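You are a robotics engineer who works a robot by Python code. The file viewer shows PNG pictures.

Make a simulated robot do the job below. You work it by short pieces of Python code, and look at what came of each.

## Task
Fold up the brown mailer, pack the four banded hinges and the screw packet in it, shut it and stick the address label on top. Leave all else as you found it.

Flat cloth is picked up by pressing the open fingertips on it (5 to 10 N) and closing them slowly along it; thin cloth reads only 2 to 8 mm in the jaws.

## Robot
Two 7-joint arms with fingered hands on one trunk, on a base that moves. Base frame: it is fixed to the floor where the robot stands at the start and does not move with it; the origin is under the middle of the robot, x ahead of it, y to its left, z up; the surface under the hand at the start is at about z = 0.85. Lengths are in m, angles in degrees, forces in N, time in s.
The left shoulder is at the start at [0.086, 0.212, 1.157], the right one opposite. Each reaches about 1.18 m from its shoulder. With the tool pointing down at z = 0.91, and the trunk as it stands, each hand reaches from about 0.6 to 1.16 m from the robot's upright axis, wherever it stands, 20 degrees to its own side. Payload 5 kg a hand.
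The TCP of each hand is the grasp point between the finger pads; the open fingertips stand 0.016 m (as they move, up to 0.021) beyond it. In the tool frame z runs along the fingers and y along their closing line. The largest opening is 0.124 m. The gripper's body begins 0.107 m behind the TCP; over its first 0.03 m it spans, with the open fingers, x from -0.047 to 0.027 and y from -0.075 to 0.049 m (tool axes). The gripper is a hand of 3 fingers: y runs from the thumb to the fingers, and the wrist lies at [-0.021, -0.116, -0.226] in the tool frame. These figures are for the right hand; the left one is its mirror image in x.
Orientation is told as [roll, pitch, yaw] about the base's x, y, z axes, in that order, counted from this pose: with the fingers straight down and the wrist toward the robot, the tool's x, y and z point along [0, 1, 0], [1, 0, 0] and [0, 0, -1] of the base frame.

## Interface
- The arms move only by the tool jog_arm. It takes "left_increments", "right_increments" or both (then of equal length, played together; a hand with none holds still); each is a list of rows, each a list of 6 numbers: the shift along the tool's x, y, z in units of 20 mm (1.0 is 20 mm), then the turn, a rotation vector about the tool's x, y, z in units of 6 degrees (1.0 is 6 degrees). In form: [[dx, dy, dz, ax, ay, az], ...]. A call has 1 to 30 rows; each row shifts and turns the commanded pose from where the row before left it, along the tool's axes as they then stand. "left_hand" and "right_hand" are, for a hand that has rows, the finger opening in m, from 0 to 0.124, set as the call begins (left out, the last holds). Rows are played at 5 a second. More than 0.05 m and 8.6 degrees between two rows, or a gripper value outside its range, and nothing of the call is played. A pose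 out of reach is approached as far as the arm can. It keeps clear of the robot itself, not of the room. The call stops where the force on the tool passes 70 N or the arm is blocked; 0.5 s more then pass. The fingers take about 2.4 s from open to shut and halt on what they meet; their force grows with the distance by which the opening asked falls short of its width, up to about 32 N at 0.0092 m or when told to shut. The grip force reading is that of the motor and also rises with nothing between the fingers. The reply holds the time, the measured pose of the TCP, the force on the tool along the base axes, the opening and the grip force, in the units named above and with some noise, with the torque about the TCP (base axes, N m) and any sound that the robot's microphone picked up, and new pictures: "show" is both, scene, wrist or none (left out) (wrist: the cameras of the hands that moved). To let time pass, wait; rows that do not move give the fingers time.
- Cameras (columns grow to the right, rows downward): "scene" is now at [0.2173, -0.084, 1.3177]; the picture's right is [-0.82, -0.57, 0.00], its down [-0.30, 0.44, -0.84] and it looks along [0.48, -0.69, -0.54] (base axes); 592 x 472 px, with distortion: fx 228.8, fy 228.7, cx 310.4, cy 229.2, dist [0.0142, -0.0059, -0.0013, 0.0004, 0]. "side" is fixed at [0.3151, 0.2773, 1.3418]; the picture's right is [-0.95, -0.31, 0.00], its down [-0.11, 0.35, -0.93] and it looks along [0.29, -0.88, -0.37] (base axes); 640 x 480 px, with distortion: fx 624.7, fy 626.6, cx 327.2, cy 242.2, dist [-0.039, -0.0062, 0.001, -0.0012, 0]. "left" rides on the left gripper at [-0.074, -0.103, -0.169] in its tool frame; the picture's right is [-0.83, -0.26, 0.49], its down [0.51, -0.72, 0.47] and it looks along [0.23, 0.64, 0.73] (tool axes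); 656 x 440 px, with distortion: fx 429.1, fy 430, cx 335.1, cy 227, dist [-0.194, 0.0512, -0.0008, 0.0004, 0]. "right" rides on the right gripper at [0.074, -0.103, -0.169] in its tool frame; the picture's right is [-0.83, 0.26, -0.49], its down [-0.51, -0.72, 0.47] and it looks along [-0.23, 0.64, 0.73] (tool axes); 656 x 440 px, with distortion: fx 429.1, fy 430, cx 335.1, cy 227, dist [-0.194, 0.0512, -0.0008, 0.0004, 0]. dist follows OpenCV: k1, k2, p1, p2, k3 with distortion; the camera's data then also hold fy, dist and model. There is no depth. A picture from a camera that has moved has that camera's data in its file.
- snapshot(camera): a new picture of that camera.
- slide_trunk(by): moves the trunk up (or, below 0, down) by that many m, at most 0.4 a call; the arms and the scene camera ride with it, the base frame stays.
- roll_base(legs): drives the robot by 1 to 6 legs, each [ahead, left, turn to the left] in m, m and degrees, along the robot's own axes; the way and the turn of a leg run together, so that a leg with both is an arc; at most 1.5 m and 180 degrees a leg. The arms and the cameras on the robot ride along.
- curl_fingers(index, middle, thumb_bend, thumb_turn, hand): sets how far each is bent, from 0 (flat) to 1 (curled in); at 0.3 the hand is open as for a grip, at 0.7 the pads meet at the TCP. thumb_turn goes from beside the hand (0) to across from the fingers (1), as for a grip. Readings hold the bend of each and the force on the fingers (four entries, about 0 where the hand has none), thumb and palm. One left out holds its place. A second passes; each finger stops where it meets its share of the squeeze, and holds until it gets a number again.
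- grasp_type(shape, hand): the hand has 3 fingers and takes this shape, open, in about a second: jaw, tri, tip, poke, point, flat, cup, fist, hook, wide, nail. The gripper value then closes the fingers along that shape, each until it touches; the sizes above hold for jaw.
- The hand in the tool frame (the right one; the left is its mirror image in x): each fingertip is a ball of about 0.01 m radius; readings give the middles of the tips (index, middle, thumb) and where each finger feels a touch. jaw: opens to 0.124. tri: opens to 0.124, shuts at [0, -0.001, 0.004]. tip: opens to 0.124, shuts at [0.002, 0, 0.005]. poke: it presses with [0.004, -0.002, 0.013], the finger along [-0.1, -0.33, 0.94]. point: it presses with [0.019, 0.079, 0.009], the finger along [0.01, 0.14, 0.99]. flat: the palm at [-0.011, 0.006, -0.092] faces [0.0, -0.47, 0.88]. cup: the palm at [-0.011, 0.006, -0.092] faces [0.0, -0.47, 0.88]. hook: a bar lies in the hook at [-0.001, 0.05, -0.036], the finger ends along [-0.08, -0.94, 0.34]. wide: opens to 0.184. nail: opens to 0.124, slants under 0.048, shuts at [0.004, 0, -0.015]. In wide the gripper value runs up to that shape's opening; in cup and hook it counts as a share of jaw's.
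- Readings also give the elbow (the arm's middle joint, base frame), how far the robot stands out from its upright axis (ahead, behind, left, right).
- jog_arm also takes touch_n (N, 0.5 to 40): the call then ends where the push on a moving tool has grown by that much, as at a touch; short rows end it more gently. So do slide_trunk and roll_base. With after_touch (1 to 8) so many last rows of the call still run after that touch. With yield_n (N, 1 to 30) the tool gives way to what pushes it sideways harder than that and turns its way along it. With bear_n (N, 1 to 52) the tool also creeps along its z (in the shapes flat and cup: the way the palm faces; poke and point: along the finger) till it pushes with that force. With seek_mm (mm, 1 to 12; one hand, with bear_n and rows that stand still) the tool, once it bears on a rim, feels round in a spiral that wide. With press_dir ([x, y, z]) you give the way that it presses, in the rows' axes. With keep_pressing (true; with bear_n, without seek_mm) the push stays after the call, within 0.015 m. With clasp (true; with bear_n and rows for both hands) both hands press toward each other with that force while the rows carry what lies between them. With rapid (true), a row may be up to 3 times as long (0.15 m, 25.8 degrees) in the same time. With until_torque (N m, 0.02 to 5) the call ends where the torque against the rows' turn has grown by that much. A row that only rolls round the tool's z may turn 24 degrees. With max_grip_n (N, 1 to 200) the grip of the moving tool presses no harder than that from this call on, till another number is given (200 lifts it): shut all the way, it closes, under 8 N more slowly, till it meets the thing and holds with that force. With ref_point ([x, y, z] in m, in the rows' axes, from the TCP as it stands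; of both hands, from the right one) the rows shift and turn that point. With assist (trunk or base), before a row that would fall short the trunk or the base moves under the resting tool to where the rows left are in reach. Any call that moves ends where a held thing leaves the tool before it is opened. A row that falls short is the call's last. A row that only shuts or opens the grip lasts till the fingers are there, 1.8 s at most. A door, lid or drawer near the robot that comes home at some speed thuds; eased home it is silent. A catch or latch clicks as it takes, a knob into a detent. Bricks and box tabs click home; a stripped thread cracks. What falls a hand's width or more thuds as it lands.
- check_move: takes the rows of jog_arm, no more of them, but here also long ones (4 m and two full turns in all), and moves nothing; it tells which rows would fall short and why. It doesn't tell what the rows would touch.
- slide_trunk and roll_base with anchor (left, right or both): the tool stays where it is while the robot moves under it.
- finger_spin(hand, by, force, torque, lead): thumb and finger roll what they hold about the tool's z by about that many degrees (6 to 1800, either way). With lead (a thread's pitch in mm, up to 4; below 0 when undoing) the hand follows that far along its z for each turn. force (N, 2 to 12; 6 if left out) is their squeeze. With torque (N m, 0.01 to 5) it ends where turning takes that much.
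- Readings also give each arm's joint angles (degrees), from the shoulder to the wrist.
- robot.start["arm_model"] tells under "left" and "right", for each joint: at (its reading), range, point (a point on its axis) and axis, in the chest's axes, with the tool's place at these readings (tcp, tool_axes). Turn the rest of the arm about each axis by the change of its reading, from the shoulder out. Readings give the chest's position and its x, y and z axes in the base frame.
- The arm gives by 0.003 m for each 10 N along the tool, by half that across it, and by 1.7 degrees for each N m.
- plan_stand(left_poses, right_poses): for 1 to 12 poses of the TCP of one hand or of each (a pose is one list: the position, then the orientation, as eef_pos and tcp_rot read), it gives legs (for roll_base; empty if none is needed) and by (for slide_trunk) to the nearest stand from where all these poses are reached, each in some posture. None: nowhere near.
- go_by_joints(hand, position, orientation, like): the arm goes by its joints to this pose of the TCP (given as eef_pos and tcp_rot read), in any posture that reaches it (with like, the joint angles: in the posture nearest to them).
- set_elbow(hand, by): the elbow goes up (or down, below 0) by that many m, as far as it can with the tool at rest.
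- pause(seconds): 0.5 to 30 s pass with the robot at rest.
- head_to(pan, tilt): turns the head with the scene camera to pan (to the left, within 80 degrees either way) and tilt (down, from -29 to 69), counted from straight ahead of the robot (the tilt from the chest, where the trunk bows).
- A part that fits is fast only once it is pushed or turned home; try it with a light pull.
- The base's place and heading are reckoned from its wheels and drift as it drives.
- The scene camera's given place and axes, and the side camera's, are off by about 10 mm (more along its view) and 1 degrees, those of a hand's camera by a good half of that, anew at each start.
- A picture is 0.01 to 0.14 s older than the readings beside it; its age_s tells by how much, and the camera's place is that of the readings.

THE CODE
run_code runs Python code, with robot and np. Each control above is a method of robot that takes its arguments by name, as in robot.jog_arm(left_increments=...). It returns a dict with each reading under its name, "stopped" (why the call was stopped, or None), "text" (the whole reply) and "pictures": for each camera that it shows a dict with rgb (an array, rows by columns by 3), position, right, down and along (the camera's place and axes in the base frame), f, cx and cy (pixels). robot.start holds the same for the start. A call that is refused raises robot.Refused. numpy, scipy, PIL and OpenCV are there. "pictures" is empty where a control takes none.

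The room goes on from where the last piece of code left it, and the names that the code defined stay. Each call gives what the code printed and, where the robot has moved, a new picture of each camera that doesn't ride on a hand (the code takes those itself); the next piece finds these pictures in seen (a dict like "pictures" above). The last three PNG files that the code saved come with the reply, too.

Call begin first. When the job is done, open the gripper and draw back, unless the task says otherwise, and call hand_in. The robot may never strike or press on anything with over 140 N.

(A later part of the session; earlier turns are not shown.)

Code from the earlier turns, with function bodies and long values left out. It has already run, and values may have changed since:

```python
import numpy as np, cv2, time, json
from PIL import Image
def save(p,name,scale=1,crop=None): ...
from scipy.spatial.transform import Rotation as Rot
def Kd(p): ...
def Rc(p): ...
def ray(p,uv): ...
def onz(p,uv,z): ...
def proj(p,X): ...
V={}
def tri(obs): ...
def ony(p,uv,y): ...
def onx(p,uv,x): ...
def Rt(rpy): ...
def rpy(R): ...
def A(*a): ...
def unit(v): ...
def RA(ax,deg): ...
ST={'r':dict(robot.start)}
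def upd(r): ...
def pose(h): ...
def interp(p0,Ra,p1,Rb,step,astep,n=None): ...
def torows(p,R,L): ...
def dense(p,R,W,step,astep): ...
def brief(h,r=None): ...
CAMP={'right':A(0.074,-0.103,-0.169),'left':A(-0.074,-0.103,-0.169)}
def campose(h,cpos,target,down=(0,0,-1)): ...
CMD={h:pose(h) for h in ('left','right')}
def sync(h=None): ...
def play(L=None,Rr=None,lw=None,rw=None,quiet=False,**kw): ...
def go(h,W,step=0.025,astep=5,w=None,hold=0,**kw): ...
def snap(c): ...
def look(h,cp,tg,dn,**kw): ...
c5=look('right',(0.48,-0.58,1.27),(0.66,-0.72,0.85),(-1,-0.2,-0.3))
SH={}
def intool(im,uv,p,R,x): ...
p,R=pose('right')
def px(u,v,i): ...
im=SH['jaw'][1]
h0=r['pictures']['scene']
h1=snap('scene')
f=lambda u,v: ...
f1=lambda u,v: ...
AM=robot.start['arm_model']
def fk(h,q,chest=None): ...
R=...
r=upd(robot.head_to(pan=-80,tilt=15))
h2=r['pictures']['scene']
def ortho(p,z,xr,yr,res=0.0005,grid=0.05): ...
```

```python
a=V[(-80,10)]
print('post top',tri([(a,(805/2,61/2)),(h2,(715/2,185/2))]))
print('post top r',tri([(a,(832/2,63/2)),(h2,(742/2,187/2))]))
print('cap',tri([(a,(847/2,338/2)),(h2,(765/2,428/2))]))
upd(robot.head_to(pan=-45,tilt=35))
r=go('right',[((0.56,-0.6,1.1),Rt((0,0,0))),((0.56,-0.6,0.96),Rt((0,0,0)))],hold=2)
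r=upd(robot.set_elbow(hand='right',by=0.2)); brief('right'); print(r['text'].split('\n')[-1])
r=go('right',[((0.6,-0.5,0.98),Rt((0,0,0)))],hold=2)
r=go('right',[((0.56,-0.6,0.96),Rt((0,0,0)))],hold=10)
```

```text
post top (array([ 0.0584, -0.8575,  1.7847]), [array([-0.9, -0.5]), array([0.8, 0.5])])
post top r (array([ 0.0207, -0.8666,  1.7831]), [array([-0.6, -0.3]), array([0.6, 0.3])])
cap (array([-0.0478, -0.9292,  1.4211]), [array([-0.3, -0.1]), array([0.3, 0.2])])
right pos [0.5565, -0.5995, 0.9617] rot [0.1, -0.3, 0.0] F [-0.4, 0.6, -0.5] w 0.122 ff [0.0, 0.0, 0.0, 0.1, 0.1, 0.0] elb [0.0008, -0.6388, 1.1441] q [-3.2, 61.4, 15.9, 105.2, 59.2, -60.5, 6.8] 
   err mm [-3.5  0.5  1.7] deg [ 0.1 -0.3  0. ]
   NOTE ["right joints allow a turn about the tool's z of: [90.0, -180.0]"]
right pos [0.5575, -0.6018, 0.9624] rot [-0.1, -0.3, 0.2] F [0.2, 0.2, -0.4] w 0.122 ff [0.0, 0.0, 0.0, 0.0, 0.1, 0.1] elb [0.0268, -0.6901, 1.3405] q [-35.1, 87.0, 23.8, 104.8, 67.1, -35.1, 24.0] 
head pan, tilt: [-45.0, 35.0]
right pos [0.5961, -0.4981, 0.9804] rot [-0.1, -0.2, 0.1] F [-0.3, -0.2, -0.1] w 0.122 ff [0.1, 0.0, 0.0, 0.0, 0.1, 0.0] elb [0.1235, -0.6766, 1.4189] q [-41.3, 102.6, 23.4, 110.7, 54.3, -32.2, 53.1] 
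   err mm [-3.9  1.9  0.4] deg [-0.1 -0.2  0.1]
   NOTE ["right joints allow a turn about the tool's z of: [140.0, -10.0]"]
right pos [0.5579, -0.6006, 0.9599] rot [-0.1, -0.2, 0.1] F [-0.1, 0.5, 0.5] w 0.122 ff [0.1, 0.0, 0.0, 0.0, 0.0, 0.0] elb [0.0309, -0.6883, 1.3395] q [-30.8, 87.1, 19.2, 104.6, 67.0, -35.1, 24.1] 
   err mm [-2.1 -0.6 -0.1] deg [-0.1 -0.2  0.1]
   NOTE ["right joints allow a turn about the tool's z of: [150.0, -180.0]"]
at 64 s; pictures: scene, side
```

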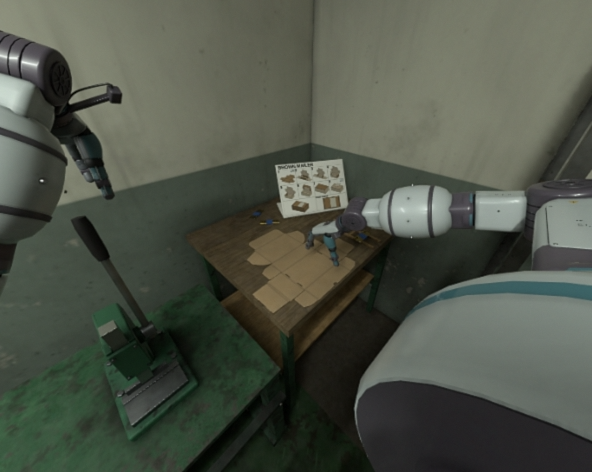

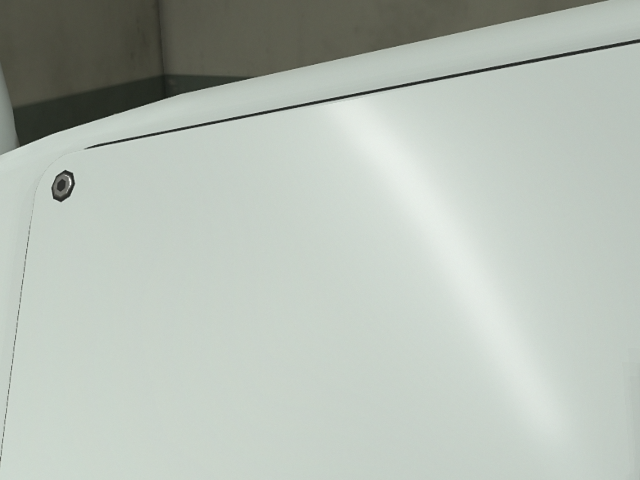

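```python
r=go('right',[((0.58,-0.52,1.04),Rt((0,0,0)))],hold=1)
r=go('left',[((0.68,-0.2,1.32),Rt((0,0,-30)))],hold=1)
r=upd(robot.roll_base(legs=[[-0.05,-0.09,0],[0,0,-30]],anchor='both')); print(r['text']); sync()
upd(robot.head_to(pan=-8,tilt=40))
```

```text
right pos [0.5766, -0.5199, 1.0418] rot [-0.1, -0.2, 0.1] F [0.5, 0.4, -0.2] w 0.122 ff [0.0, 0.0, 0.1, 0.0, 0.0, 0.1] elb [0.0531, -0.6902, 1.3724] q [-26.4, 91.6, 21.7, 113.6, 64.1, -44.2, 36.0] 
   err mm [-3.4  0.1  1.8] deg [-0.1 -0.2  0.1]
   NOTE ["right joints allow a turn about the tool's z of: [140.0, -190.0]"]
left pos [0.6783, -0.201, 1.3238] rot [0.2, -0.2, -29.8] F [-0.1, -0.5, 0.6] w 0.1238 ff [0.0, 0.0, 0.0, 0.0, 0.0, 0.0] elb [0.4899, 0.2405, 1.3176] q [90.5, 7.0, -56.8, 92.5, 53.2, -95.9, 40.9] 
   err mm [-1.7 -1.   3.8] deg [ 0.1 -0.3  0.2]
   NOTE ["left joints allow a turn about the tool's z of: [130.0, -140.0]"]
t: 75.6
left_eef_pos: [0.6776, -0.1888, 1.323]
left_tcp_rot: [-0.1, 0.0, -29.1]
left_force: [-0.1, -0.2, 0.5]
left_wrist_torque: [-0.01, -0.01, -0.02]
left_grip_width: 0.1238
left_grip_force: 0.1
left_shape: jaw
left_bend: [0.3, 0.3, 0.3, 0.97]
left_finger forces: [0.0, 0.0, 0.0, 0.0, 0.0, 0.1]
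left_fingertips: [[-0.0088, 0.0715, 0.0038], [0.0164, 0.0725, 0.0051], [-0.0003, -0.0722, 0.0015]]
left_joint angles: [80.8, 49.7, -41.8, 109.6, 59.5, -100.4, 42.2]
left_elbow: [0.5108, 0.2375, 1.292]
right_eef_pos: [0.583, -0.5097, 1.0426]
right_tcp_rot: [-0.2, -0.1, 1.2]
right_force: [-1.5, -0.1, 0.1]
right_wrist_torque: [-0.01, -0.01, 0.03]
right_grip_width: 0.122
right_grip_force: 0.1
right_shape: jaw
right_bend: [0.31, 0.3, 0.3, 0.97]
right_finger forces: [0.0, 0.0, 0.0, 0.1, 0.0, 0.0]
right_fingertips: [[0.0084, 0.0716, 0.0045], [-0.0154, 0.0722, 0.0039], [0.0001, -0.0718, 0.0021]]
right_joint angles: [-65.4, 146.8, 55.5, 96.5, 70.9, -33.0, 47.8]
right_elbow: [0.0974, -0.6886, 1.4585]
trunk travel left (down, up): [-0.553, 0.01]
robot x, y, heading: [-0.0487, -0.0935, -28.7]
stands out: [0.854, 0.26, 0.658, 0.544]
chest position: [-0.0565, -0.0873, 1.3736]
chest axes: [[0.8637, -0.4776, -0.161], [0.4839, 0.8751, 0.0], [0.1409, -0.0779, 0.987]]
head pan, tilt: [-45.0, 35.0]
at 77 s; pictures: scene, side
```

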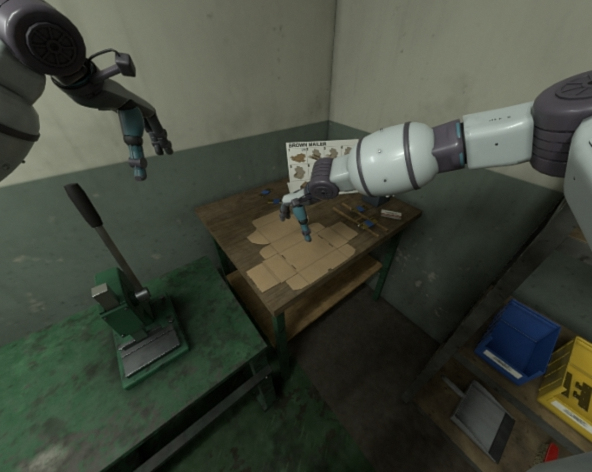

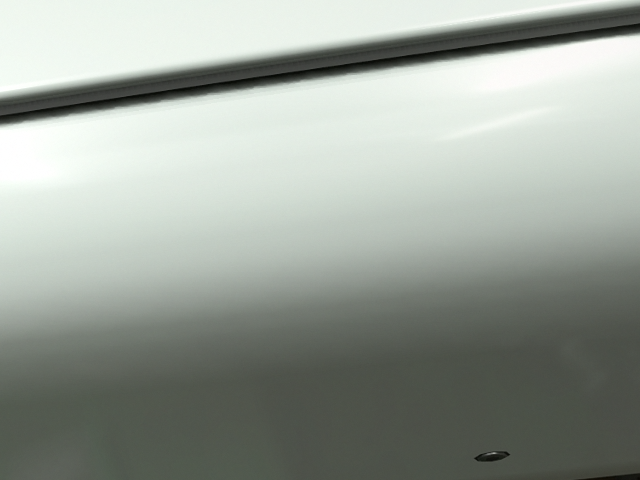

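```python
r=upd(robot.set_elbow(hand='right',by=-0.2)); brief('right'); sync()
OBS={'table':((0.455,-1.25,0.0),(1.3,-0.31,0.85)),'press':((0.62,-0.05,0.6),(0.9,0.16,1.04)),'lever':((0.75,-0.03,1.0),(0.95,0.02,1.22)),
     'bench':((0.42,-0.28,0),(1.3,0.8,0.65)),'shelf':((-1.2,-1.3,0),(0.07,-0.85,1.8)),'wall':((-2,-1.5,0),(2,-1.22,2.5)),'card':((0.85,-1.2,0.85),(1.2,-0.78,1.14))}
def dbox(P_,b):
    d=np.maximum(np.maximum(A(b[0])-P_,P_-A(b[1])),0); return np.linalg.norm(d,axis=-1)
def armspheres(h,o,R):
    S=[]
    for t in np.linspace(0.3,1,5): S.append((o[1]+(o[3]-o[1])*t,0.065,'upper'))
    for t,rad in ((0,0.05),(0.3,0.06),(0.5,0.085),(0.75,0.06)): S.append((o[4]+(o[5]-o[4])*t,rad,'fore'))
    S.append((o[5],0.062,'wrist')); S.append((o[7]+R@CAMP[h],0.022,'cam'))
    return S
def ik(h,q,p,R,it=30):
    q=A(q); lo,hi=A(AM[h]['range']).T
    for _ in range(it):
        o,Rq,ax=fk(h,q); e=np.r_[p-o[7],0.3*Rot.from_matrix(R@Rq.T).as_rotvec()]
        if np.linalg.norm(e)<2e-4: break
        J=np.vstack([np.cross(ax,o[7]-o[:7]).T,0.3*ax.T]); Wt=np.ones(7)
        for _ in range(3):
            dq=np.degrees(Wt*(J.T@np.linalg.solve((J*Wt)@J.T+1e-4*np.eye(6),e)))
            bad=((q+dq>hi)|(q+dq<lo))&(Wt>0)
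            if not bad.any(): break
            Wt[bad]=0
        m=np.abs(dq).max(); q=np.clip(q+dq*min(1,10/max(m,1e-9)),lo,hi)
    return q,np.linalg.norm(e)
def predict(h,L,q=None,verbose=True):
    q=A(ST['r'][h+'_joint angles']) if q is None else q; best=(9,); emax=0; out=[]
    for p,R in L:
        q,e=ik(h,q,p,R); emax=max(emax,e); o,Rq,_=fk(h,q); S=armspheres(h,o,Rq); out.append(S)
        for c,rad,nm in S:
            for k,b in OBS.items():
                d=dbox(c,b)-rad
                if d<best[0]: best=(round(float(d),3),nm,k)
    if verbose: print('  pred',h,'clear',best,'ikerr %.4f'%emax,'q',np.round(q),'elb',o[3].round(2))
    return best,emax,q,out
def chk(h,W,step=0.04,astep=8):
    L=dense(*CMD[h],W,step,astep); b=predict(h,L)
    rows=torows(*CMD[h],L if len(L)<=30 else [(A(p),R) for p,R in W])
    t=robot.check_move(**{h+'_increments':rows})['text']
    ok=t.startswith('every row')
    if not ok: print('  CHECK',t)
    return ok and b[0][0]>0.015
def sgo(h,W,**kw):
    if not chk(h,W): raise RuntimeError('not clear')
    return go(h,W,**kw)
CAL={'right':[],'left':[]}
def hsnap(h):
    r=upd(robot.pause(seconds=0.5)); im=snap(h); im['tcp']=pose(h); im['hand']=h; return im
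for p,o in [((0.60,-0.62,1.06),(0,10,-10)),((0.62,-0.66,1.02),(0,0,-50)),((0.66,-0.60,1.05),(-10,15,20)),((0.64,-0.55,1.04),(0,0,60)),((0.60,-0.55,1.04),(-15,0,95)),((0.55,-0.6,0.98),(10,-15,10)),((0.6,-0.65,1.12),(15,20,0))]:
    sgo('right',[(p,Rt(o))],hold=2,quiet=True); CAL['right'].append(hsnap('right'))
brief('right')
def sheet(ims,name,cols=3,scale=1):
    a=[(i['rgb'] if isinstance(i,dict) else i) for i in ims]; H=max(x.shape[0] for x in a); W=max(x.shape[1] for x in a)
    a=[np.pad(x,((0,H-x.shape[0]),(0,W-x.shape[1]),(0,0))) for x in a]; cols=min(cols,len(a)); a+=[a[0]*0]*(-len(a)%cols)
    save(np.vstack([np.hstack(a[i:i+cols]) for i in range(0,len(a),cols)]),name,scale)
sheet(CAL['right'],'a.png',4,0.6)
```

```text
right pos [0.5838, -0.5117, 1.0437] rot [-0.1, -0.2, 1.2] F [0.0, -0.7, 0.6] w 0.122 ff [0.0, 0.0, 0.0, 0.1, 0.0, 0.1] elb [0.0982, -0.69, 1.455] q [-66.0, 146.2, 56.9, 96.7, 70.5, -33.9, 47.3] 
  pred right clear (0.099, 'upper', 'shelf') ikerr 0.0069 q [-66. 147.  57.  82.  92. -43.  31.] elb [ 0.1  -0.69  1.46]
  CHECK right hand would fall short: row 3 (row 3: joint 1, 2 at its end (1 is at the shoulder); short by 0.033 m and 5.0 degrees; another posture of the arm reaches the last pose; with assist the robot looks for a place from which the rows are in reach)
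right fingertips at the last pose, as now bent (base frame): [[0.669, -0.622, 1.043], [0.666, -0.645, 1.043], [0.529, -0.606, 1.07]]
Traceback (most recent call last):
  File "code15", line 50, in <module>
    sgo('right',[(p,Rt(o))],hold=2,quiet=True); CAL['right'].append(hsnap('right'))
    ~~~^^^^^^^^^^^^^^^^^^^^^^^^^^^^^^^^^^^^^^^
  File "code15", line 44, in sgo
    if not chk(h,W): raise RuntimeError('not clear')
                     ^^^^^^^^^^^^^^^^^^^^^^^^^^^^^^^
RuntimeError: not clear
at 78 s; pictures: scene, side
```

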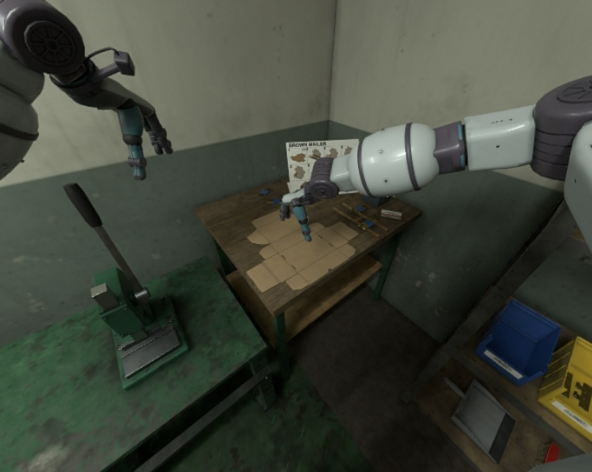

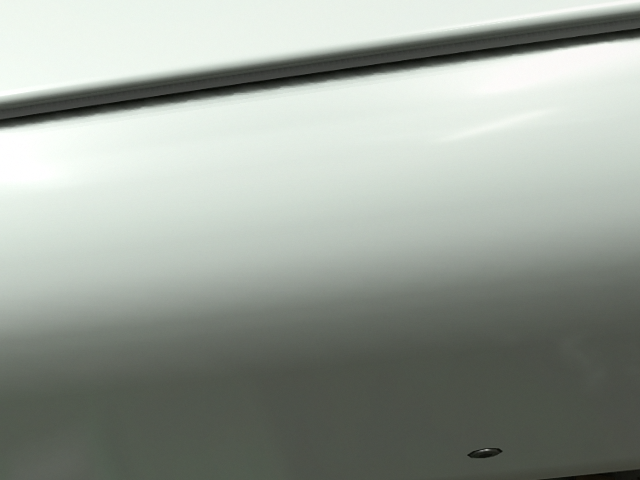

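```python
def jpath(h,q1,n=12):
    q0=A(ST['r'][h+'_joint angles'])
    for t in np.linspace(0,1,n):
        o,R,_=fk(h,q0+(q1-q0)*t); S=armspheres(h,o,R)
        b=min((round(float(dbox(c,bb)-rad),3),nm,k) for c,rad,nm in S for k,bb in OBS.items())
        print(round(t,2),o[7].round(2),o[3].round(2),b)
for q0 in [(40,50,-20,90,70,-70,20),(30,40,0,90,60,-70,20),(20,30,20,90,30,-70,0)]:
    q,e=ik('right',q0,A(0.58,-0.58,1.08),Rt((0,0,0)),100); print(q.round(),e,fk('right',q)[0][3])
q1,e=ik('right',(30,40,0,90,60,-70,20),A(0.58,-0.58,1.08),Rt((0,0,0)),100)
jpath('right',q1)
```

```text
[ 63.  31. -42.  93.  50. -78.  11.] 1.3710202544629117e-05 [ 0.0572 -0.6549  1.1388]
[ 58.  26. -33.  93.  45. -83.   6.] 4.73209753906968e-06 [ 0.0702 -0.6232  1.1041]
[ 52.  14. -17.  93.  32. -92.  -5.] 3.132637413821308e-06 [ 0.107  -0.5422  1.0502]
0.0 [ 0.58 -0.51  1.04] [ 0.1  -0.69  1.45] (0.096, 'upper', 'shelf')
0.09 [ 0.53 -0.71  1.12] [-0.   -0.72  1.5 ] (0.062, 'upper', 'shelf')
0.18 [ 0.42 -0.87  1.18] [-0.11 -0.74  1.52] (0.028, 'fore', 'shelf')
0.27 [ 0.3  -0.98  1.21] [-0.21 -0.74  1.51] (-0.061, 'fore', 'shelf')
0.36 [ 0.19 -1.04  1.2 ] [-0.29 -0.73  1.46] (-0.085, 'fore', 'shelf')
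0.45 [ 0.11 -1.05  1.14] [-0.34 -0.72  1.38] (-0.085, 'fore', 'shelf')
0.55 [ 0.1  -1.03  1.07] [-0.35 -0.71  1.29] (-0.085, 'fore', 'shelf')
0.64 [ 0.14 -0.98  1.  ] [-0.32 -0.7   1.21] (-0.085, 'fore', 'shelf')
0.73 [ 0.23 -0.91  0.96] [-0.25 -0.69  1.14] (-0.057, 'fore', 'shelf')
0.82 [ 0.35 -0.82  0.96] [-0.16 -0.67  1.09] (0.002, 'fore', 'shelf')
0.91 [ 0.48 -0.71  1.  ] [-0.04 -0.65  1.08] (0.107, 'fore', 'shelf')
1.0 [ 0.58 -0.58  1.08] [ 0.07 -0.62  1.1 ] (0.162, 'upper', 'shelf')
at 78 s; pictures: none, as the robot has not moved
```

```python
r=upd(robot.roll_base(legs=[[0,0,28.7],[0.049,0.093,0]],anchor='both')); sync(); print(r['stopped'],r['robot x, y, heading']); brief('right'); brief('left')
r=go('right',[((0.56,-0.6,1.0),Rt((0,0,0)))],hold=1)
r=upd(robot.set_elbow(hand='right',by=-0.2)); brief('right'); sync()
```

```text
None [0.0003, 0.0033, -1.3]
right pos [0.5828, -0.5118, 1.0435] rot [0.1, -0.3, 0.7] F [0.7, -0.1, 0.5] w 0.122 ff [0.0, 0.0, 0.0, 0.0, 0.0, 0.0] elb [0.0645, -0.686, 1.3812] q [-50.0, 94.3, 44.7, 112.9, 64.5, -43.1, 36.5] 
left pos [0.6793, -0.1909, 1.324] rot [0.1, 0.0, -29.5] F [-0.2, -0.4, -0.3] w 0.1238 ff [0.0, 0.0, 0.0, 0.1, 0.0, 0.1] elb [0.4956, 0.2491, 1.3107] q [90.0, 8.9, -55.8, 93.8, 53.1, -96.8, 41.2] 
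right pos [0.5621, -0.5995, 0.9998] rot [0.1, -0.1, 0.2] F [-0.1, -0.2, -0.4] w 0.122 ff [0.0, 0.0, 0.1, 0.0, 0.1, 0.0] elb [0.0251, -0.6894, 1.3532] q [-49.5, 88.8, 41.4, 105.3, 71.3, -37.8, 21.7] 
   err mm [ 2.1  0.5 -0.2] deg [ 0.1 -0.1  0.2]
   NOTE ["right joints allow a turn about the tool's z of: [150.0, -180.0]"]
right pos [0.559, -0.6, 0.9984] rot [0.0, 0.2, 0.0] F [0.3, 0.8, 0.0] w 0.122 ff [0.0, 0.0, 0.0, 0.1, 0.0, 0.1] elb [0.0053, -0.6447, 1.1666] q [0.9, 64.3, 12.5, 105.2, 61.1, -62.8, 8.0]
at 90 s; pictures: scene, side
```

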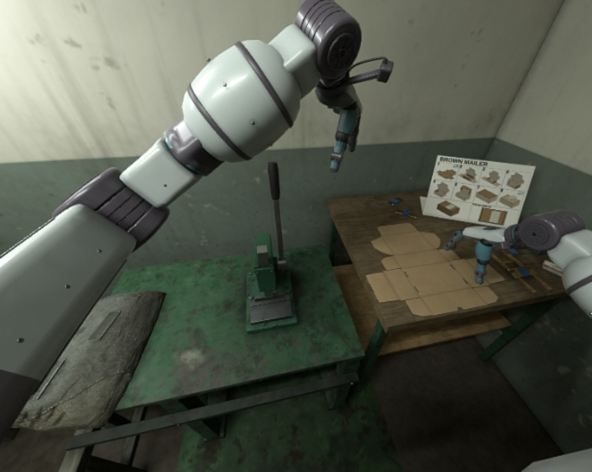

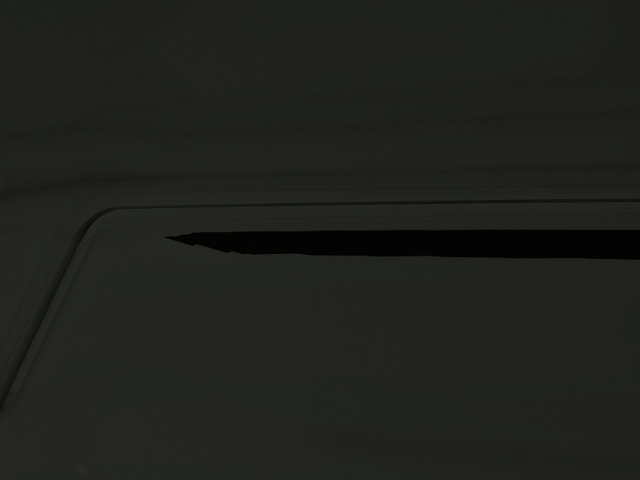

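```python
r=upd(robot.set_elbow(hand='left',by=-0.07)); brief('left'); sync()
r=upd(robot.roll_base(legs=[[-0.05,-0.10,0],[0,0,-28]],anchor='both')); sync(); print(r['stopped'],r['robot x, y, heading']); brief('right'); brief('left')
for p,o in [((0.60,-0.62,1.06),(0,10,-10)),((0.62,-0.66,1.02),(0,0,-50)),((0.66,-0.60,1.05),(-10,15,20)),((0.64,-0.55,1.04),(0,0,60)),((0.60,-0.55,1.04),(-15,0,85)),((0.55,-0.6,0.98),(10,-15,10)),((0.6,-0.65,1.12),(15,20,0))]:
    sgo('right',[(p,Rt(o))],hold=2,quiet=True); CAL['right'].append(hsnap('right')); print(ST['r']['right_joint angles'],ST['r']['right_elbow'])
def sheet(ims,name,cols=3,scale=1):
    a=[(i['rgb'] if isinstance(i,dict) else i) for i in ims]; H=max(x.shape[0] for x in a); W=max(x.shape[1] for x in a)
    a=[np.pad(x,((0,H-x.shape[0]),(0,W-x.shape[1]),(0,0))) for x in a]; cols=min(cols,len(a)); a+=[a[0]*0]*(-len(a)%cols)
    save(np.vstack([np.hstack(a[i:i+cols]) for i in range(0,len(a),cols)]),name,scale)
sheet(CAL['right'],'a.png',4,0.6)
```

```text
left pos [0.6799, -0.1919, 1.3234] rot [-0.2, -0.1, -29.4] F [0.7, -0.3, -0.1] w 0.1239 ff [0.0, 0.0, 0.1, 0.0, 0.0, 0.0] elb [0.483, 0.1867, 1.2424] q [81.0, 1.1, -42.9, 93.9, 40.5, -106.1, 32.4] 
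None [-0.0501, -0.0981, -28.6]
right pos [0.5644, -0.5962, 0.9988] rot [-0.1, 0.1, 0.5] F [-0.5, -0.5, -1.1] w 0.122 ff [0.0, 0.0, 0.1, 0.1, 0.1, 0.0] elb [0.0334, -0.6242, 1.0714] q [52.1, 28.5, -33.6, 92.0, 44.1, -76.2, 3.6] 
left pos [0.6795, -0.1856, 1.3234] rot [0.1, -0.2, -29.0] F [-0.5, 0.2, -0.2] w 0.1239 ff [0.0, 0.1, 0.0, 0.0, 0.0, 0.0] elb [0.5098, 0.1527, 1.2047] q [69.3, 36.4, -20.9, 109.8, 45.4, -114.0, 30.9] 
  pred right clear (0.162, 'upper', 'shelf') ikerr 0.0000 q [ 64.  23. -36.  81.  41. -89.  11.] elb [ 0.11 -0.62  1.13]
   NOTE ["right joints allow a turn about the tool's z of: [70.0, -90.0]"]
[63.9, 23.0, -35.5, 80.5, 41.5, -89.2, 10.9] [0.1138, -0.6207, 1.1328]
  pred right clear (0.171, 'upper', 'shelf') ikerr 0.0000 q [ 59.  20. -37.  82.  14. -89.  48.] elb [ 0.11 -0.59  1.1 ]
   NOTE ["right joints allow a turn about the tool's z of: [100.0, -130.0]"]
[59.0, 19.7, -35.8, 81.8, 13.5, -89.4, 47.9] [0.1127, -0.587, 1.0932]
  pred right clear (0.188, 'upper', 'shelf') ikerr 0.0000 q [ 72.  17. -45.  66.  48. -85. -22.] elb [ 0.18 -0.59  1.18]
   NOTE ["right joints allow a turn about the tool's z of: [150.0, -50.0]"]
[72.0, 16.8, -44.0, 66.2, 47.6, -85.1, -21.8] [0.178, -0.5919, 1.178]
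  pred right clear (0.208, 'upper', 'shelf') ikerr 0.0000 q [ 70.  16. -37.  59.  75. -90. -62.] elb [ 0.18 -0.59  1.17]
   NOTE ["right joints allow a turn about the tool's z of: [150.0, -50.0]"]
[70.1, 15.7, -37.1, 58.7, 74.9, -90.0, -61.9] [0.1713, -0.5844, 1.1637]
  pred right clear (0.183, 'upper', 'shelf') ikerr 0.0000 q [ 65.  21. -36.  70.  81. -93. -86.] elb [ 0.13 -0.61  1.14]
   NOTE ["right joints allow a turn about the tool's z of: [220.0, -100.0]"]
[65.2, 20.7, -35.9, 69.8, 80.4, -93.2, -86.3] [0.1316, -0.6111, 1.1397]
  pred right clear (0.161, 'fore', 'shelf') ikerr 0.0000 q [ 42.  28. -20.  90.  62. -65. -18.] elb [-0.02 -0.6   1.03]
   NOTE ["right joints allow a turn about the tool's z of: [150.0, -160.0]"]
[41.7, 28.2, -20.5, 90.3, 62.6, -64.6, -17.9] [-0.0194, -0.5994, 1.0292]
  pred right clear (0.157, 'upper', 'shelf') ikerr 0.0001 q [ 75.  20. -33.  60.  57. -98.  -0.] elb [ 0.16 -0.62  1.21]
   NOTE ["right joints allow a turn about the tool's z of: [120.0, -50.0]"]
[74.3, 20.2, -32.3, 60.7, 57.2, -98.2, 0.1] [0.1624, -0.6221, 1.2051]
at 119 s; pictures: scene, side, a.png
```

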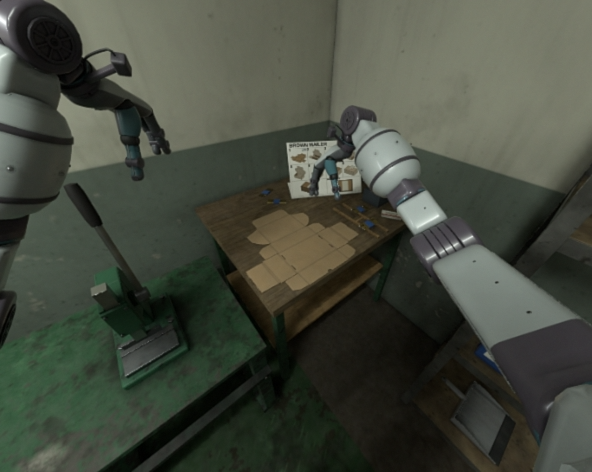

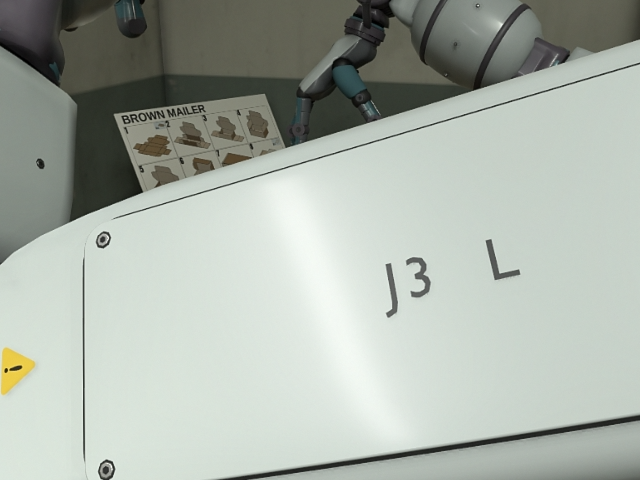

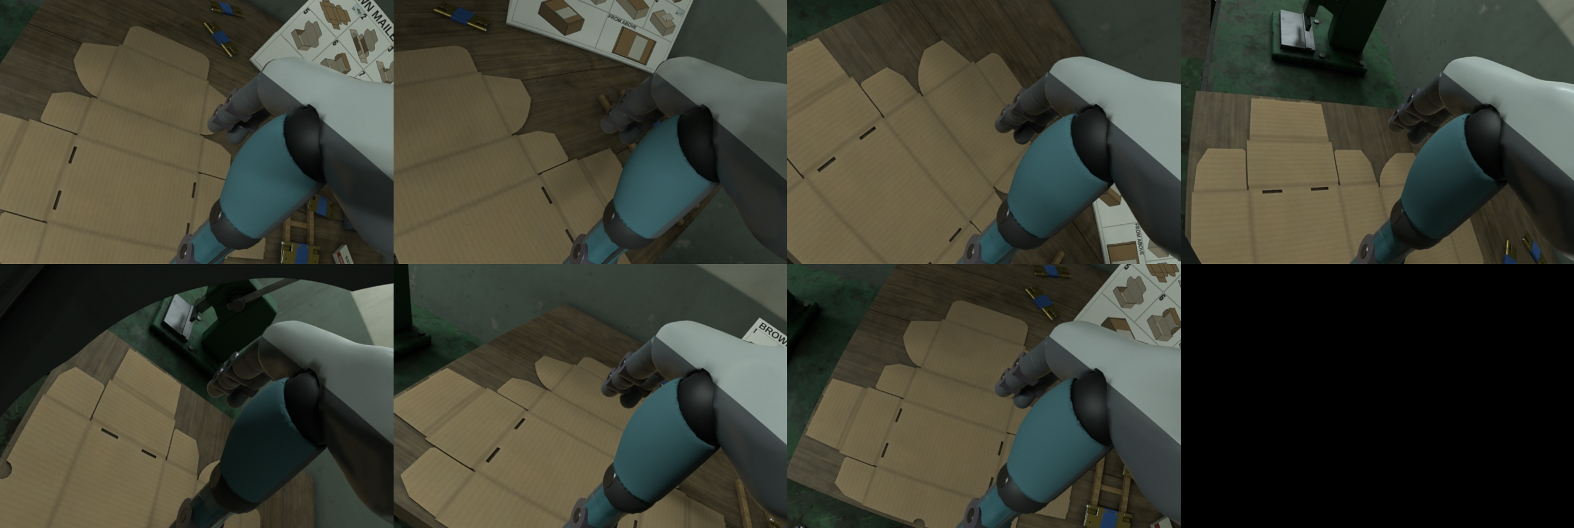

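```python
RPARK=(A(0.45,-0.85,1.13),Rt((0,0,-10)))
print(chk('right',[RPARK]))
sgo('right',[RPARK],quiet=True); brief('right')
for W in [[((0.6,-0.35,1.2),(0,0,-30)),((0.58,-0.48,1.08),(0,10,-10))],[((0.60,-0.52,1.04),(0,0,-50))],[((0.62,-0.55,1.06),(-10,0,-90))],[((0.66,-0.52,1.02),(-10,-10,-120))],[((0.55,-0.48,0.98),(-10,-10,-30))],[((0.62,-0.45,1.05),(-15,10,20))],[((0.58,-0.5,1.12),(0,12,-45))]]:
    sgo('left',[(p,Rt(o)) for p,o in W],hold=2,quiet=True); CAL['left'].append(hsnap('left')); print(ST['r']['left_joint angles'],ST['r']['left_elbow'])
sheet(CAL['left'],'a.png',4,0.6)
```

```text
pred right clear (0.027, 'fore', 'shelf') ikerr 0.0000 q [ 58.  43. -21.  83.  56. -82.  -6.] elb [-0.04 -0.71  1.16]
True
  pred right clear (0.027, 'fore', 'shelf') ikerr 0.0000 q [ 58.  43. -21.  83.  56. -82.  -6.] elb [-0.04 -0.71  1.16]
   NOTE ["right joints allow a turn about the tool's z of: [90.0, -100.0]"]
right pos [0.45, -0.8504, 1.1302] rot [0.3, -0.3, -10.0] F [-1.0, 0.0, -0.1] w 0.122 ff [0.1, 0.0, 0.1, 0.0, 0.1, 0.1] elb [-0.0402, -0.7053, 1.1631] q [58.0, 43.2, -20.4, 83.2, 56.4, -81.9, -6.4] 
  pred left clear (0.104, 'upper', 'press') ikerr 0.0000 q [  63.    9.  -43.   91.   19. -111.   60.] elb [ 0.43 -0.07  1.11]
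   NOTE ["left joints allow a turn about the tool's z of: [180.0, -120.0]"]
[69.3, 14.2, -53.8, 91.2, 30.2, -107.3, 68.6] [0.472, -0.0396, 1.1558]
  pred left clear (0.113, 'upper', 'press') ikerr 0.0000 q [ 68.  19. -58.  90.  38. -77.  34.] elb [0.48 0.   1.15]
   NOTE ["left joints allow a turn about the tool's z of: [140.0, -70.0]"]
[67.7, 19.4, -57.4, 90.0, 37.6, -77.5, 34.3] [0.4773, 0.0032, 1.1437]
  pred left clear (0.113, 'upper', 'press') ikerr 0.0000 q [ 74.  14. -53.  66.  76. -73. -20.] elb [ 0.49 -0.05  1.19]
   NOTE ["left joints allow a turn about the tool's z of: [50.0, -160.0]"]
[73.5, 14.0, -51.8, 65.9, 75.5, -73.8, -19.9] [0.4859, -0.0459, 1.1849]
  pred left clear (0.134, 'upper', 'press') ikerr 0.0002 q [ 77.   7. -47.  37.  93. -87. -69.] elb [ 0.47 -0.11  1.21]
   NOTE ["left joints allow a turn about the tool's z of: [10.0, -190.0]"]
[77.1, 7.0, -45.7, 37.0, 91.5, -87.1, -68.8] [0.4734, -0.103, 1.2102]
  pred left clear (0.066, 'fore', 'press') ikerr 0.0002 q [ 47.  20. -48. 106.  11. -78.  54.] elb [0.39 0.06 1.02]
   NOTE ["left joints allow a turn about the tool's z of: [230.0, -80.0]"]
[46.7, 19.4, -47.5, 105.6, 11.1, -77.7, 54.2] [0.387, 0.0571, 1.0202]
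  pred left clear (0.15, 'fore', 'press') ikerr 0.0000 q [  53.    7.  -33.   95.    4. -111.   83.] elb [ 0.39 -0.05  1.04]
   NOTE ["left joints allow a turn about the tool's z of: [260.0, -10.0]"]
[57.3, 12.6, -41.6, 95.3, 13.4, -109.8, 92.2] [0.4243, -0.0206, 1.0723]
  pred left clear (0.115, 'upper', 'press') ikerr 0.0000 q [ 71.  14. -49.  88.  41. -99.  34.] elb [ 0.48 -0.05  1.17]
   NOTE ["left joints allow a turn about the tool's z of: [120.0, -130.0]"]
[71.2, 13.4, -48.5, 88.0, 41.1, -98.7, 34.2] [0.478, -0.0482, 1.1667]
at 148 s; pictures: scene, side, a.png
```

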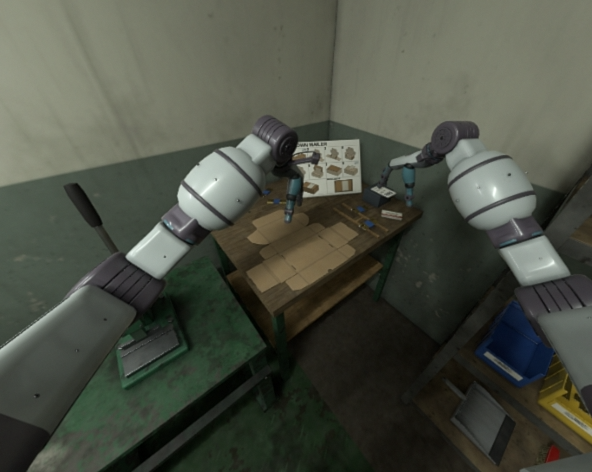

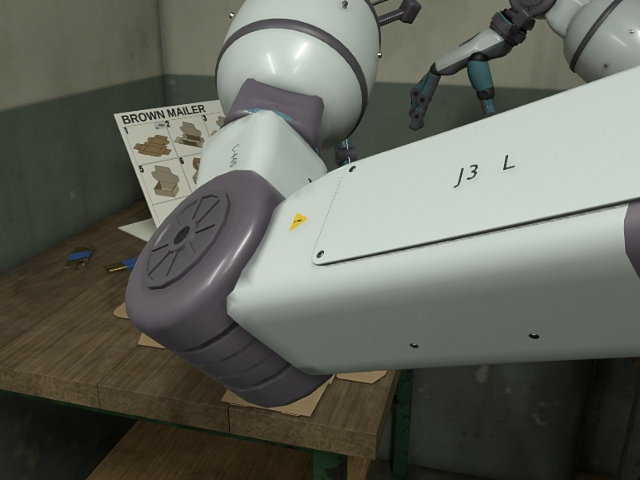

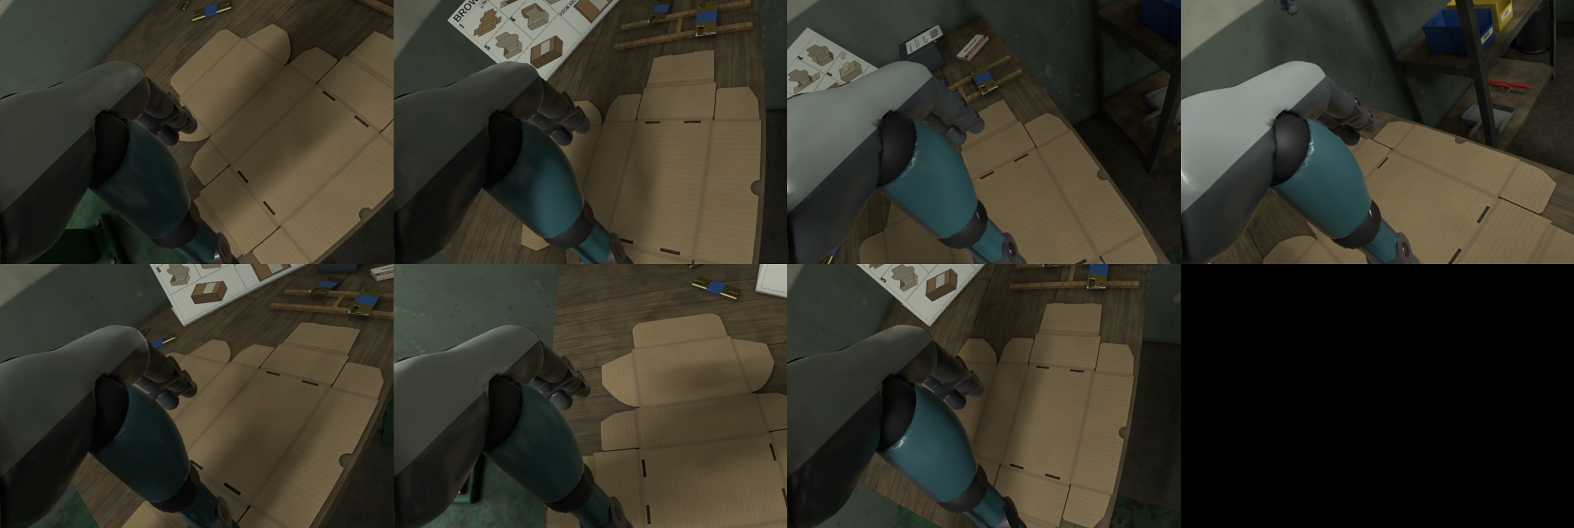

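```python
from scipy.optimize import least_squares
HM=np.zeros((440,656),'u1')
cv2.fillPoly(HM,[np.array([(335,205),(350,165),(430,100),(490,85),(656,125),(656,440),(270,440),(355,335),(360,290),(370,245)])],255)
HMASK={'right':HM,'left':HM[:,::-1].copy()}
HMASK['left']=np.roll(HMASK['left'],14,1); HMASK['left'][:,:20]=HMASK['left'][:,20:21]
XR,YR,RES=(0.42,1.02),(-0.92,-0.28),0.001
def orth2(im,z=0.852):
    g=ortho(im,z,XR,YR,RES,0); m=dict(im); m['rgb']=np.dstack([np.pad((255-HMASK[im['hand']])[3:-3,3:-3],3)]*3)
    mk=ortho(m,z,XR,YR,RES,0)[...,0]>200
    g=np.log(cv2.cvtColor(g,cv2.COLOR_RGB2GRAY).astype('f4')+10)
    return cv2.GaussianBlur(g,(0,0),0.8),mk
def o2w(j,i,z=0.852): return A(XR[1]-i*RES,YR[1]-j*RES,z)
views=CAL['right']+CAL['left']
O=[orth2(v) for v in views]
HW=14; obs=[]; PT=[]
for ri in (6,0,13,8,7):
    g,mk=O[ri]; mk2=cv2.erode(mk.astype('u1'),np.ones((2*HW+3,)*2,'u1'),borderValue=0)
    for j,i in cv2.goodFeaturesToTrack(g,45,0.03,12,mask=mk2,blockSize=7).reshape(-1,2).astype(int):
        T=g[i-HW:i+HW+1,j-HW:j+HW+1]; ob=[]
        for vi,(g2,m2) in enumerate(O):
            S_=16
            if i-HW-S_<0 or j-HW-S_<0 or i+HW+S_>=g.shape[0] or j+HW+S_>=g.shape[1]: continue
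            c=cv2.matchTemplate(g2[i-HW-S_:i+HW+S_+1,j-HW-S_:j+HW+S_+1],T,cv2.TM_CCOEFF_NORMED)
            b,a_=np.unravel_index(c.argmax(),c.shape)
            if c.max()<0.88 or min(a_,b)<1 or max(a_,b)>2*S_-1: continue
            ii,jj=i+b-S_,j+a_-S_
            if not m2[ii-HW:ii+HW+1,jj-HW:jj+HW+1].all(): continue
            dx=0.5*(c[b,a_-1]-c[b,a_+1])/(c[b,a_-1]-2*c[b,a_]+c[b,a_+1]); dy=0.5*(c[b-1,a_]-c[b+1,a_])/(c[b-1,a_]-2*c[b,a_]+c[b+1,a_])
            ob.append((vi,proj(views[vi],o2w(jj+dx,ii+dy))[0]))
        if len(ob)>=4:
            obs+=[(len(PT),vi,uv) for vi,uv in ob]; PT.append(o2w(j,i))
print(len(PT),len(obs),np.bincount([o[1] for o in obs]))
def fixcam(im,x):
    # x: rotvec (camera axes), shift (camera axes)
    q=dict(im); R=Rc(im); q['position']=A(im['position'])+R.T@x[3:6]
    Rn=Rot.from_rotvec(x[:3]).as_matrix().T@R; q['right'],q['down'],q['along']=Rn; return q
PT=A(PT); oi=A([o[0] for o in obs]).astype(int); ov=A([o[1] for o in obs]).astype(int); ouv=A([o[2] for o in obs])
def res(x):
    X=np.c_[x[13:].reshape(-1,2),np.full(len(PT),x[12])]; out=np.zeros_like(ouv)
    for vi,v in enumerate(views):
        s=ov==vi
        if s.any(): out[s]=proj(fixcam(v,x[:6] if v['hand']=='right' else x[6:12]),X[oi[s]])-ouv[s]
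    return np.r_[out.ravel(),x[0:3]/0.01,x[3:6]/0.005,x[6:9]/0.01,x[9:12]/0.005]
sol=least_squares(res,np.r_[np.zeros(12),0.852,PT[:,:2].ravel()],loss='soft_l1',f_scale=1.0,x_scale=0.001,max_nfev=30)
x=sol.x; print(np.degrees(x[:3]),x[3:6]*1000,np.degrees(x[6:9]),x[9:12]*1000,x[12])
e=res(x)[:-12].reshape(-1,2); print('median',np.median(np.linalg.norm(e,axis=1)),[ (np.median(e[ov==v],0).round(1)) for v in range(14) if (ov==v).any()])
HE={'right':x[:6].copy(),'left':x[6:12].copy()}
```

```text
118 755 [60 34 54 45 41 49 52 83 57 35 32 73 54 86]
[ 0.418  -0.0632  0.3414] [ 2.2729  2.2021 -9.6633] [0.19   0.2566 0.5981] [ -3.3875   0.8516 -11.1933] 0.8551115250999193
median 0.557960981294898 [array([ 0.6, -0.2]), array([ 0.6, -0.1]), array([-0.9,  0. ]), array([-0.5,  0.3]), array([ 0.7, -0.1]), array([0.3, 0.1]), array([-0.5, -0. ]), array([ 0.1, -0.1]), array([0.2, 0.1]), array([-0.7,  0.2]), array([-0.2,  0.5]), array([-0.3, -0. ]), array([-0.3, -0.3]), array([0.5, 0.1])]
at 148 s; pictures: none, as the robot has not moved
```

```python
def tips(h):
    p,R=pose(h); return p+A(ST['r'][h+'_fingertips'])@R.T
sgo('left',[((0.61,-0.59,0.98),Rt((0,0,-87))),((0.61,-0.59,0.89),None)],hold=2)
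r=go('left',[((0.61,-0.59,0.855),None)],step=0.002,touch_n=2.5)
r=upd(robot.pause(seconds=0.6)); brief('left'); print(tips('left')); print(r['text'])
```

```text
pred left clear (0.122, 'upper', 'press') ikerr 0.0000 q [ 63.   8. -52.  60.  57. -61. -23.] elb [ 0.43 -0.08  1.1 ]
left pos [0.6099, -0.5908, 0.8909] rot [-0.1, 0.2, -86.9] F [-0.2, 0.0, 0.3] w 0.1239 ff [0.0, 0.1, 0.1, 0.0, 0.0, 0.1] elb [0.4258, -0.0822, 1.1028] q [62.8, 7.2, -51.3, 60.0, 56.5, -60.8, -23.6] 
   err mm [-0.1 -0.8  0.9] deg [0.2 0.1 0.1]
   NOTE ["left joints allow a turn about the tool's z of: [40.0, -140.0]"]
left pos [0.6093, -0.5915, 0.8698] rot [0.0, 0.1, -86.9] F [0.2, -0.4, 0.6] w 0.1238 ff [0.1, 0.6, 0.0, 0.0, 0.0, 0.1] elb [0.4215, -0.0797, 1.0965] q [61.8, 6.6, -51.3, 58.2, 56.4, -59.0, -25.1] STOP stopped in row 15 (left hand): the force on the tool changed by as much as was asked; the commanded pose now lies on the row's line, as far along as the tool got
   err mm [-0.7 -1.5 14.8] deg [0.1 0.  0.1]
   NOTE ["left joints allow a turn about the tool's z of: [40.0, -130.0]", "stopped in row 15 (left hand): the force on the tool changed by as much as was asked; the commanded pose now lies on the row's line, as far along as the tool got"]
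left pos [0.6092, -0.5915, 0.8699] rot [0.0, 0.1, -86.9] F [-0.2, -0.3, 1.7] w 0.1239 ff [0.0, 0.6, 0.1, 0.0, 0.0, 0.0] elb [0.4215, -0.0797, 1.0965] q [61.8, 6.6, -51.3, 58.2, 56.4, -59.1, -25.1] 
[[ 0.6043 -0.6634  0.866 ]
 [ 0.6295 -0.663   0.8647]
 [ 0.605  -0.5194  0.8685]]
t: 154.9
left_eef_pos: [0.6092, -0.5915, 0.8699]
left_tcp_rot: [0.0, 0.1, -86.9]
left_force: [-0.2, -0.3, 1.7]
left_mean force: [-0.31, 0.04, 0.36]
left_wrist_torque: [-0.01, 0.02, -0.01]
left_grip_width: 0.1239
left_grip_force: 0.1
left_shape: jaw
left_bend: [0.3, 0.3, 0.3, 0.97]
left_finger forces: [0.0, 0.6, 0.1, 0.0, 0.0, 0.0]
left_fingertips: [[-0.0088, 0.0715, 0.0038], [0.0164, 0.0725, 0.0051], [-0.0003, -0.0722, 0.0015]]
left_touch: [-, [0.0098, 0.0753, 0.0161], -]
left_joint angles: [61.8, 6.6, -51.3, 58.2, 56.4, -59.1, -25.1]
left_elbow: [0.4215, -0.0797, 1.0965]
right_eef_pos: [0.4491, -0.8511, 1.1301]
right_tcp_rot: [0.3, -0.3, -9.9]
right_force: [-0.6, -0.2, -0.3]
right_mean force: [-0.3, 0.21, -0.02]
right_wrist_torque: [-0.03, 0.01, 0.01]
right_grip_width: 0.122
right_grip_force: 0.0
right_shape: jaw
right_bend: [0.31, 0.3, 0.3, 0.97]
right_finger forces: [0.1, 0.1, 0.0, 0.1, 0.0, 0.1]
right_fingertips: [[0.0084, 0.0716, 0.0045], [-0.0154, 0.0722, 0.0039], [0.0001, -0.0718, 0.0021]]
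right_joint angles: [58.1, 43.2, -20.5, 83.2, 56.4, -82.0, -6.3]
right_elbow: [-0.0421, -0.7087, 1.1587]
trunk travel left (down, up): [-0.553, 0.01]
robot x, y, heading: [-0.0501, -0.0981, -28.6]
stands out: [0.901, 0.26, 0.336, 0.62]
chest position: [-0.0568, -0.0925, 1.3731]
chest axes: [[0.8649, -0.4751, -0.1619], [0.4814, 0.8765, 0.0], [0.1419, -0.0779, 0.9868]]
head pan, tilt: [-8.1, 39.9]
at 155 s; pictures: scene, side
```

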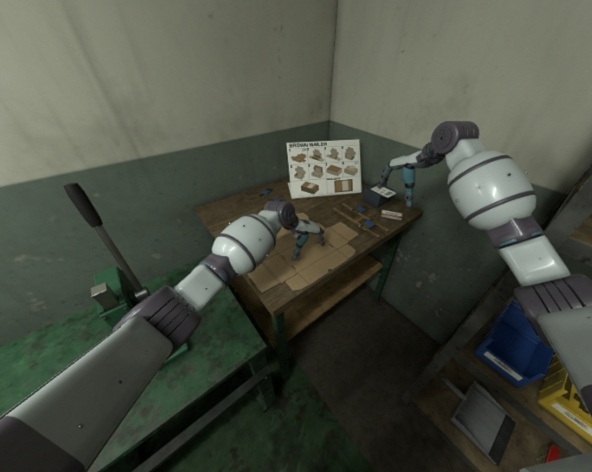

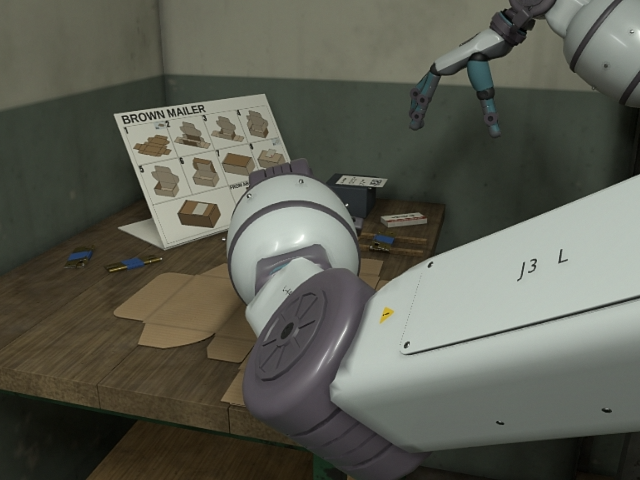

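```python
ZB=0.8535
def res2(y): return res(np.r_[y[:12],ZB,y[12:]])
sol2=least_squares(res2,np.r_[x[:12],x[13:]],loss='soft_l1',f_scale=1.0,x_scale=0.001,max_nfev=30); y=sol2.x
print(np.degrees(y[:3]),y[3:6]*1000,np.degrees(y[6:9]),y[9:12]*1000,sol.cost,sol2.cost)
HE={'right':y[:6].copy(),'left':y[6:12].copy()}
def hsnap(h,wait=0.5):
    if wait: upd(robot.pause(seconds=wait))
    im=snap(h); im['tcp']=pose(h); im['hand']=h; return fixcam(im,HE[h])
FV=[fixcam(v,HE[v['hand']]) for v in views]
def mosaic(vs,z,xr,yr,res):
    acc=0;w=0
    for im in vs:
        g=ortho(im,z,xr,yr,res,0).astype('f4'); m=dict(im); m['rgb']=np.dstack([np.pad((255-HMASK[im['hand']])[3:-3,3:-3],3)]*3)
        mk=(ortho(m,z,xr,yr,res,0)[...,:1]>200).astype('f4'); acc=acc+g*mk; w=w+mk
    return (acc/np.maximum(w,1)).astype('u1')
M0=mosaic(FV,ZB,(0.42,0.98),(-0.9,-0.28),0.0005)
Image.fromarray(M0).save('a.png')
```

```text
[0.5063 0.0863 0.5202] [ 0.845   3.843  -8.9491] [0.3787 0.2951 0.6518] [ -2.9631   2.7876 -10.3766] 171.6881121381062 192.83700365731272
at 155 s; pictures: a.png
```

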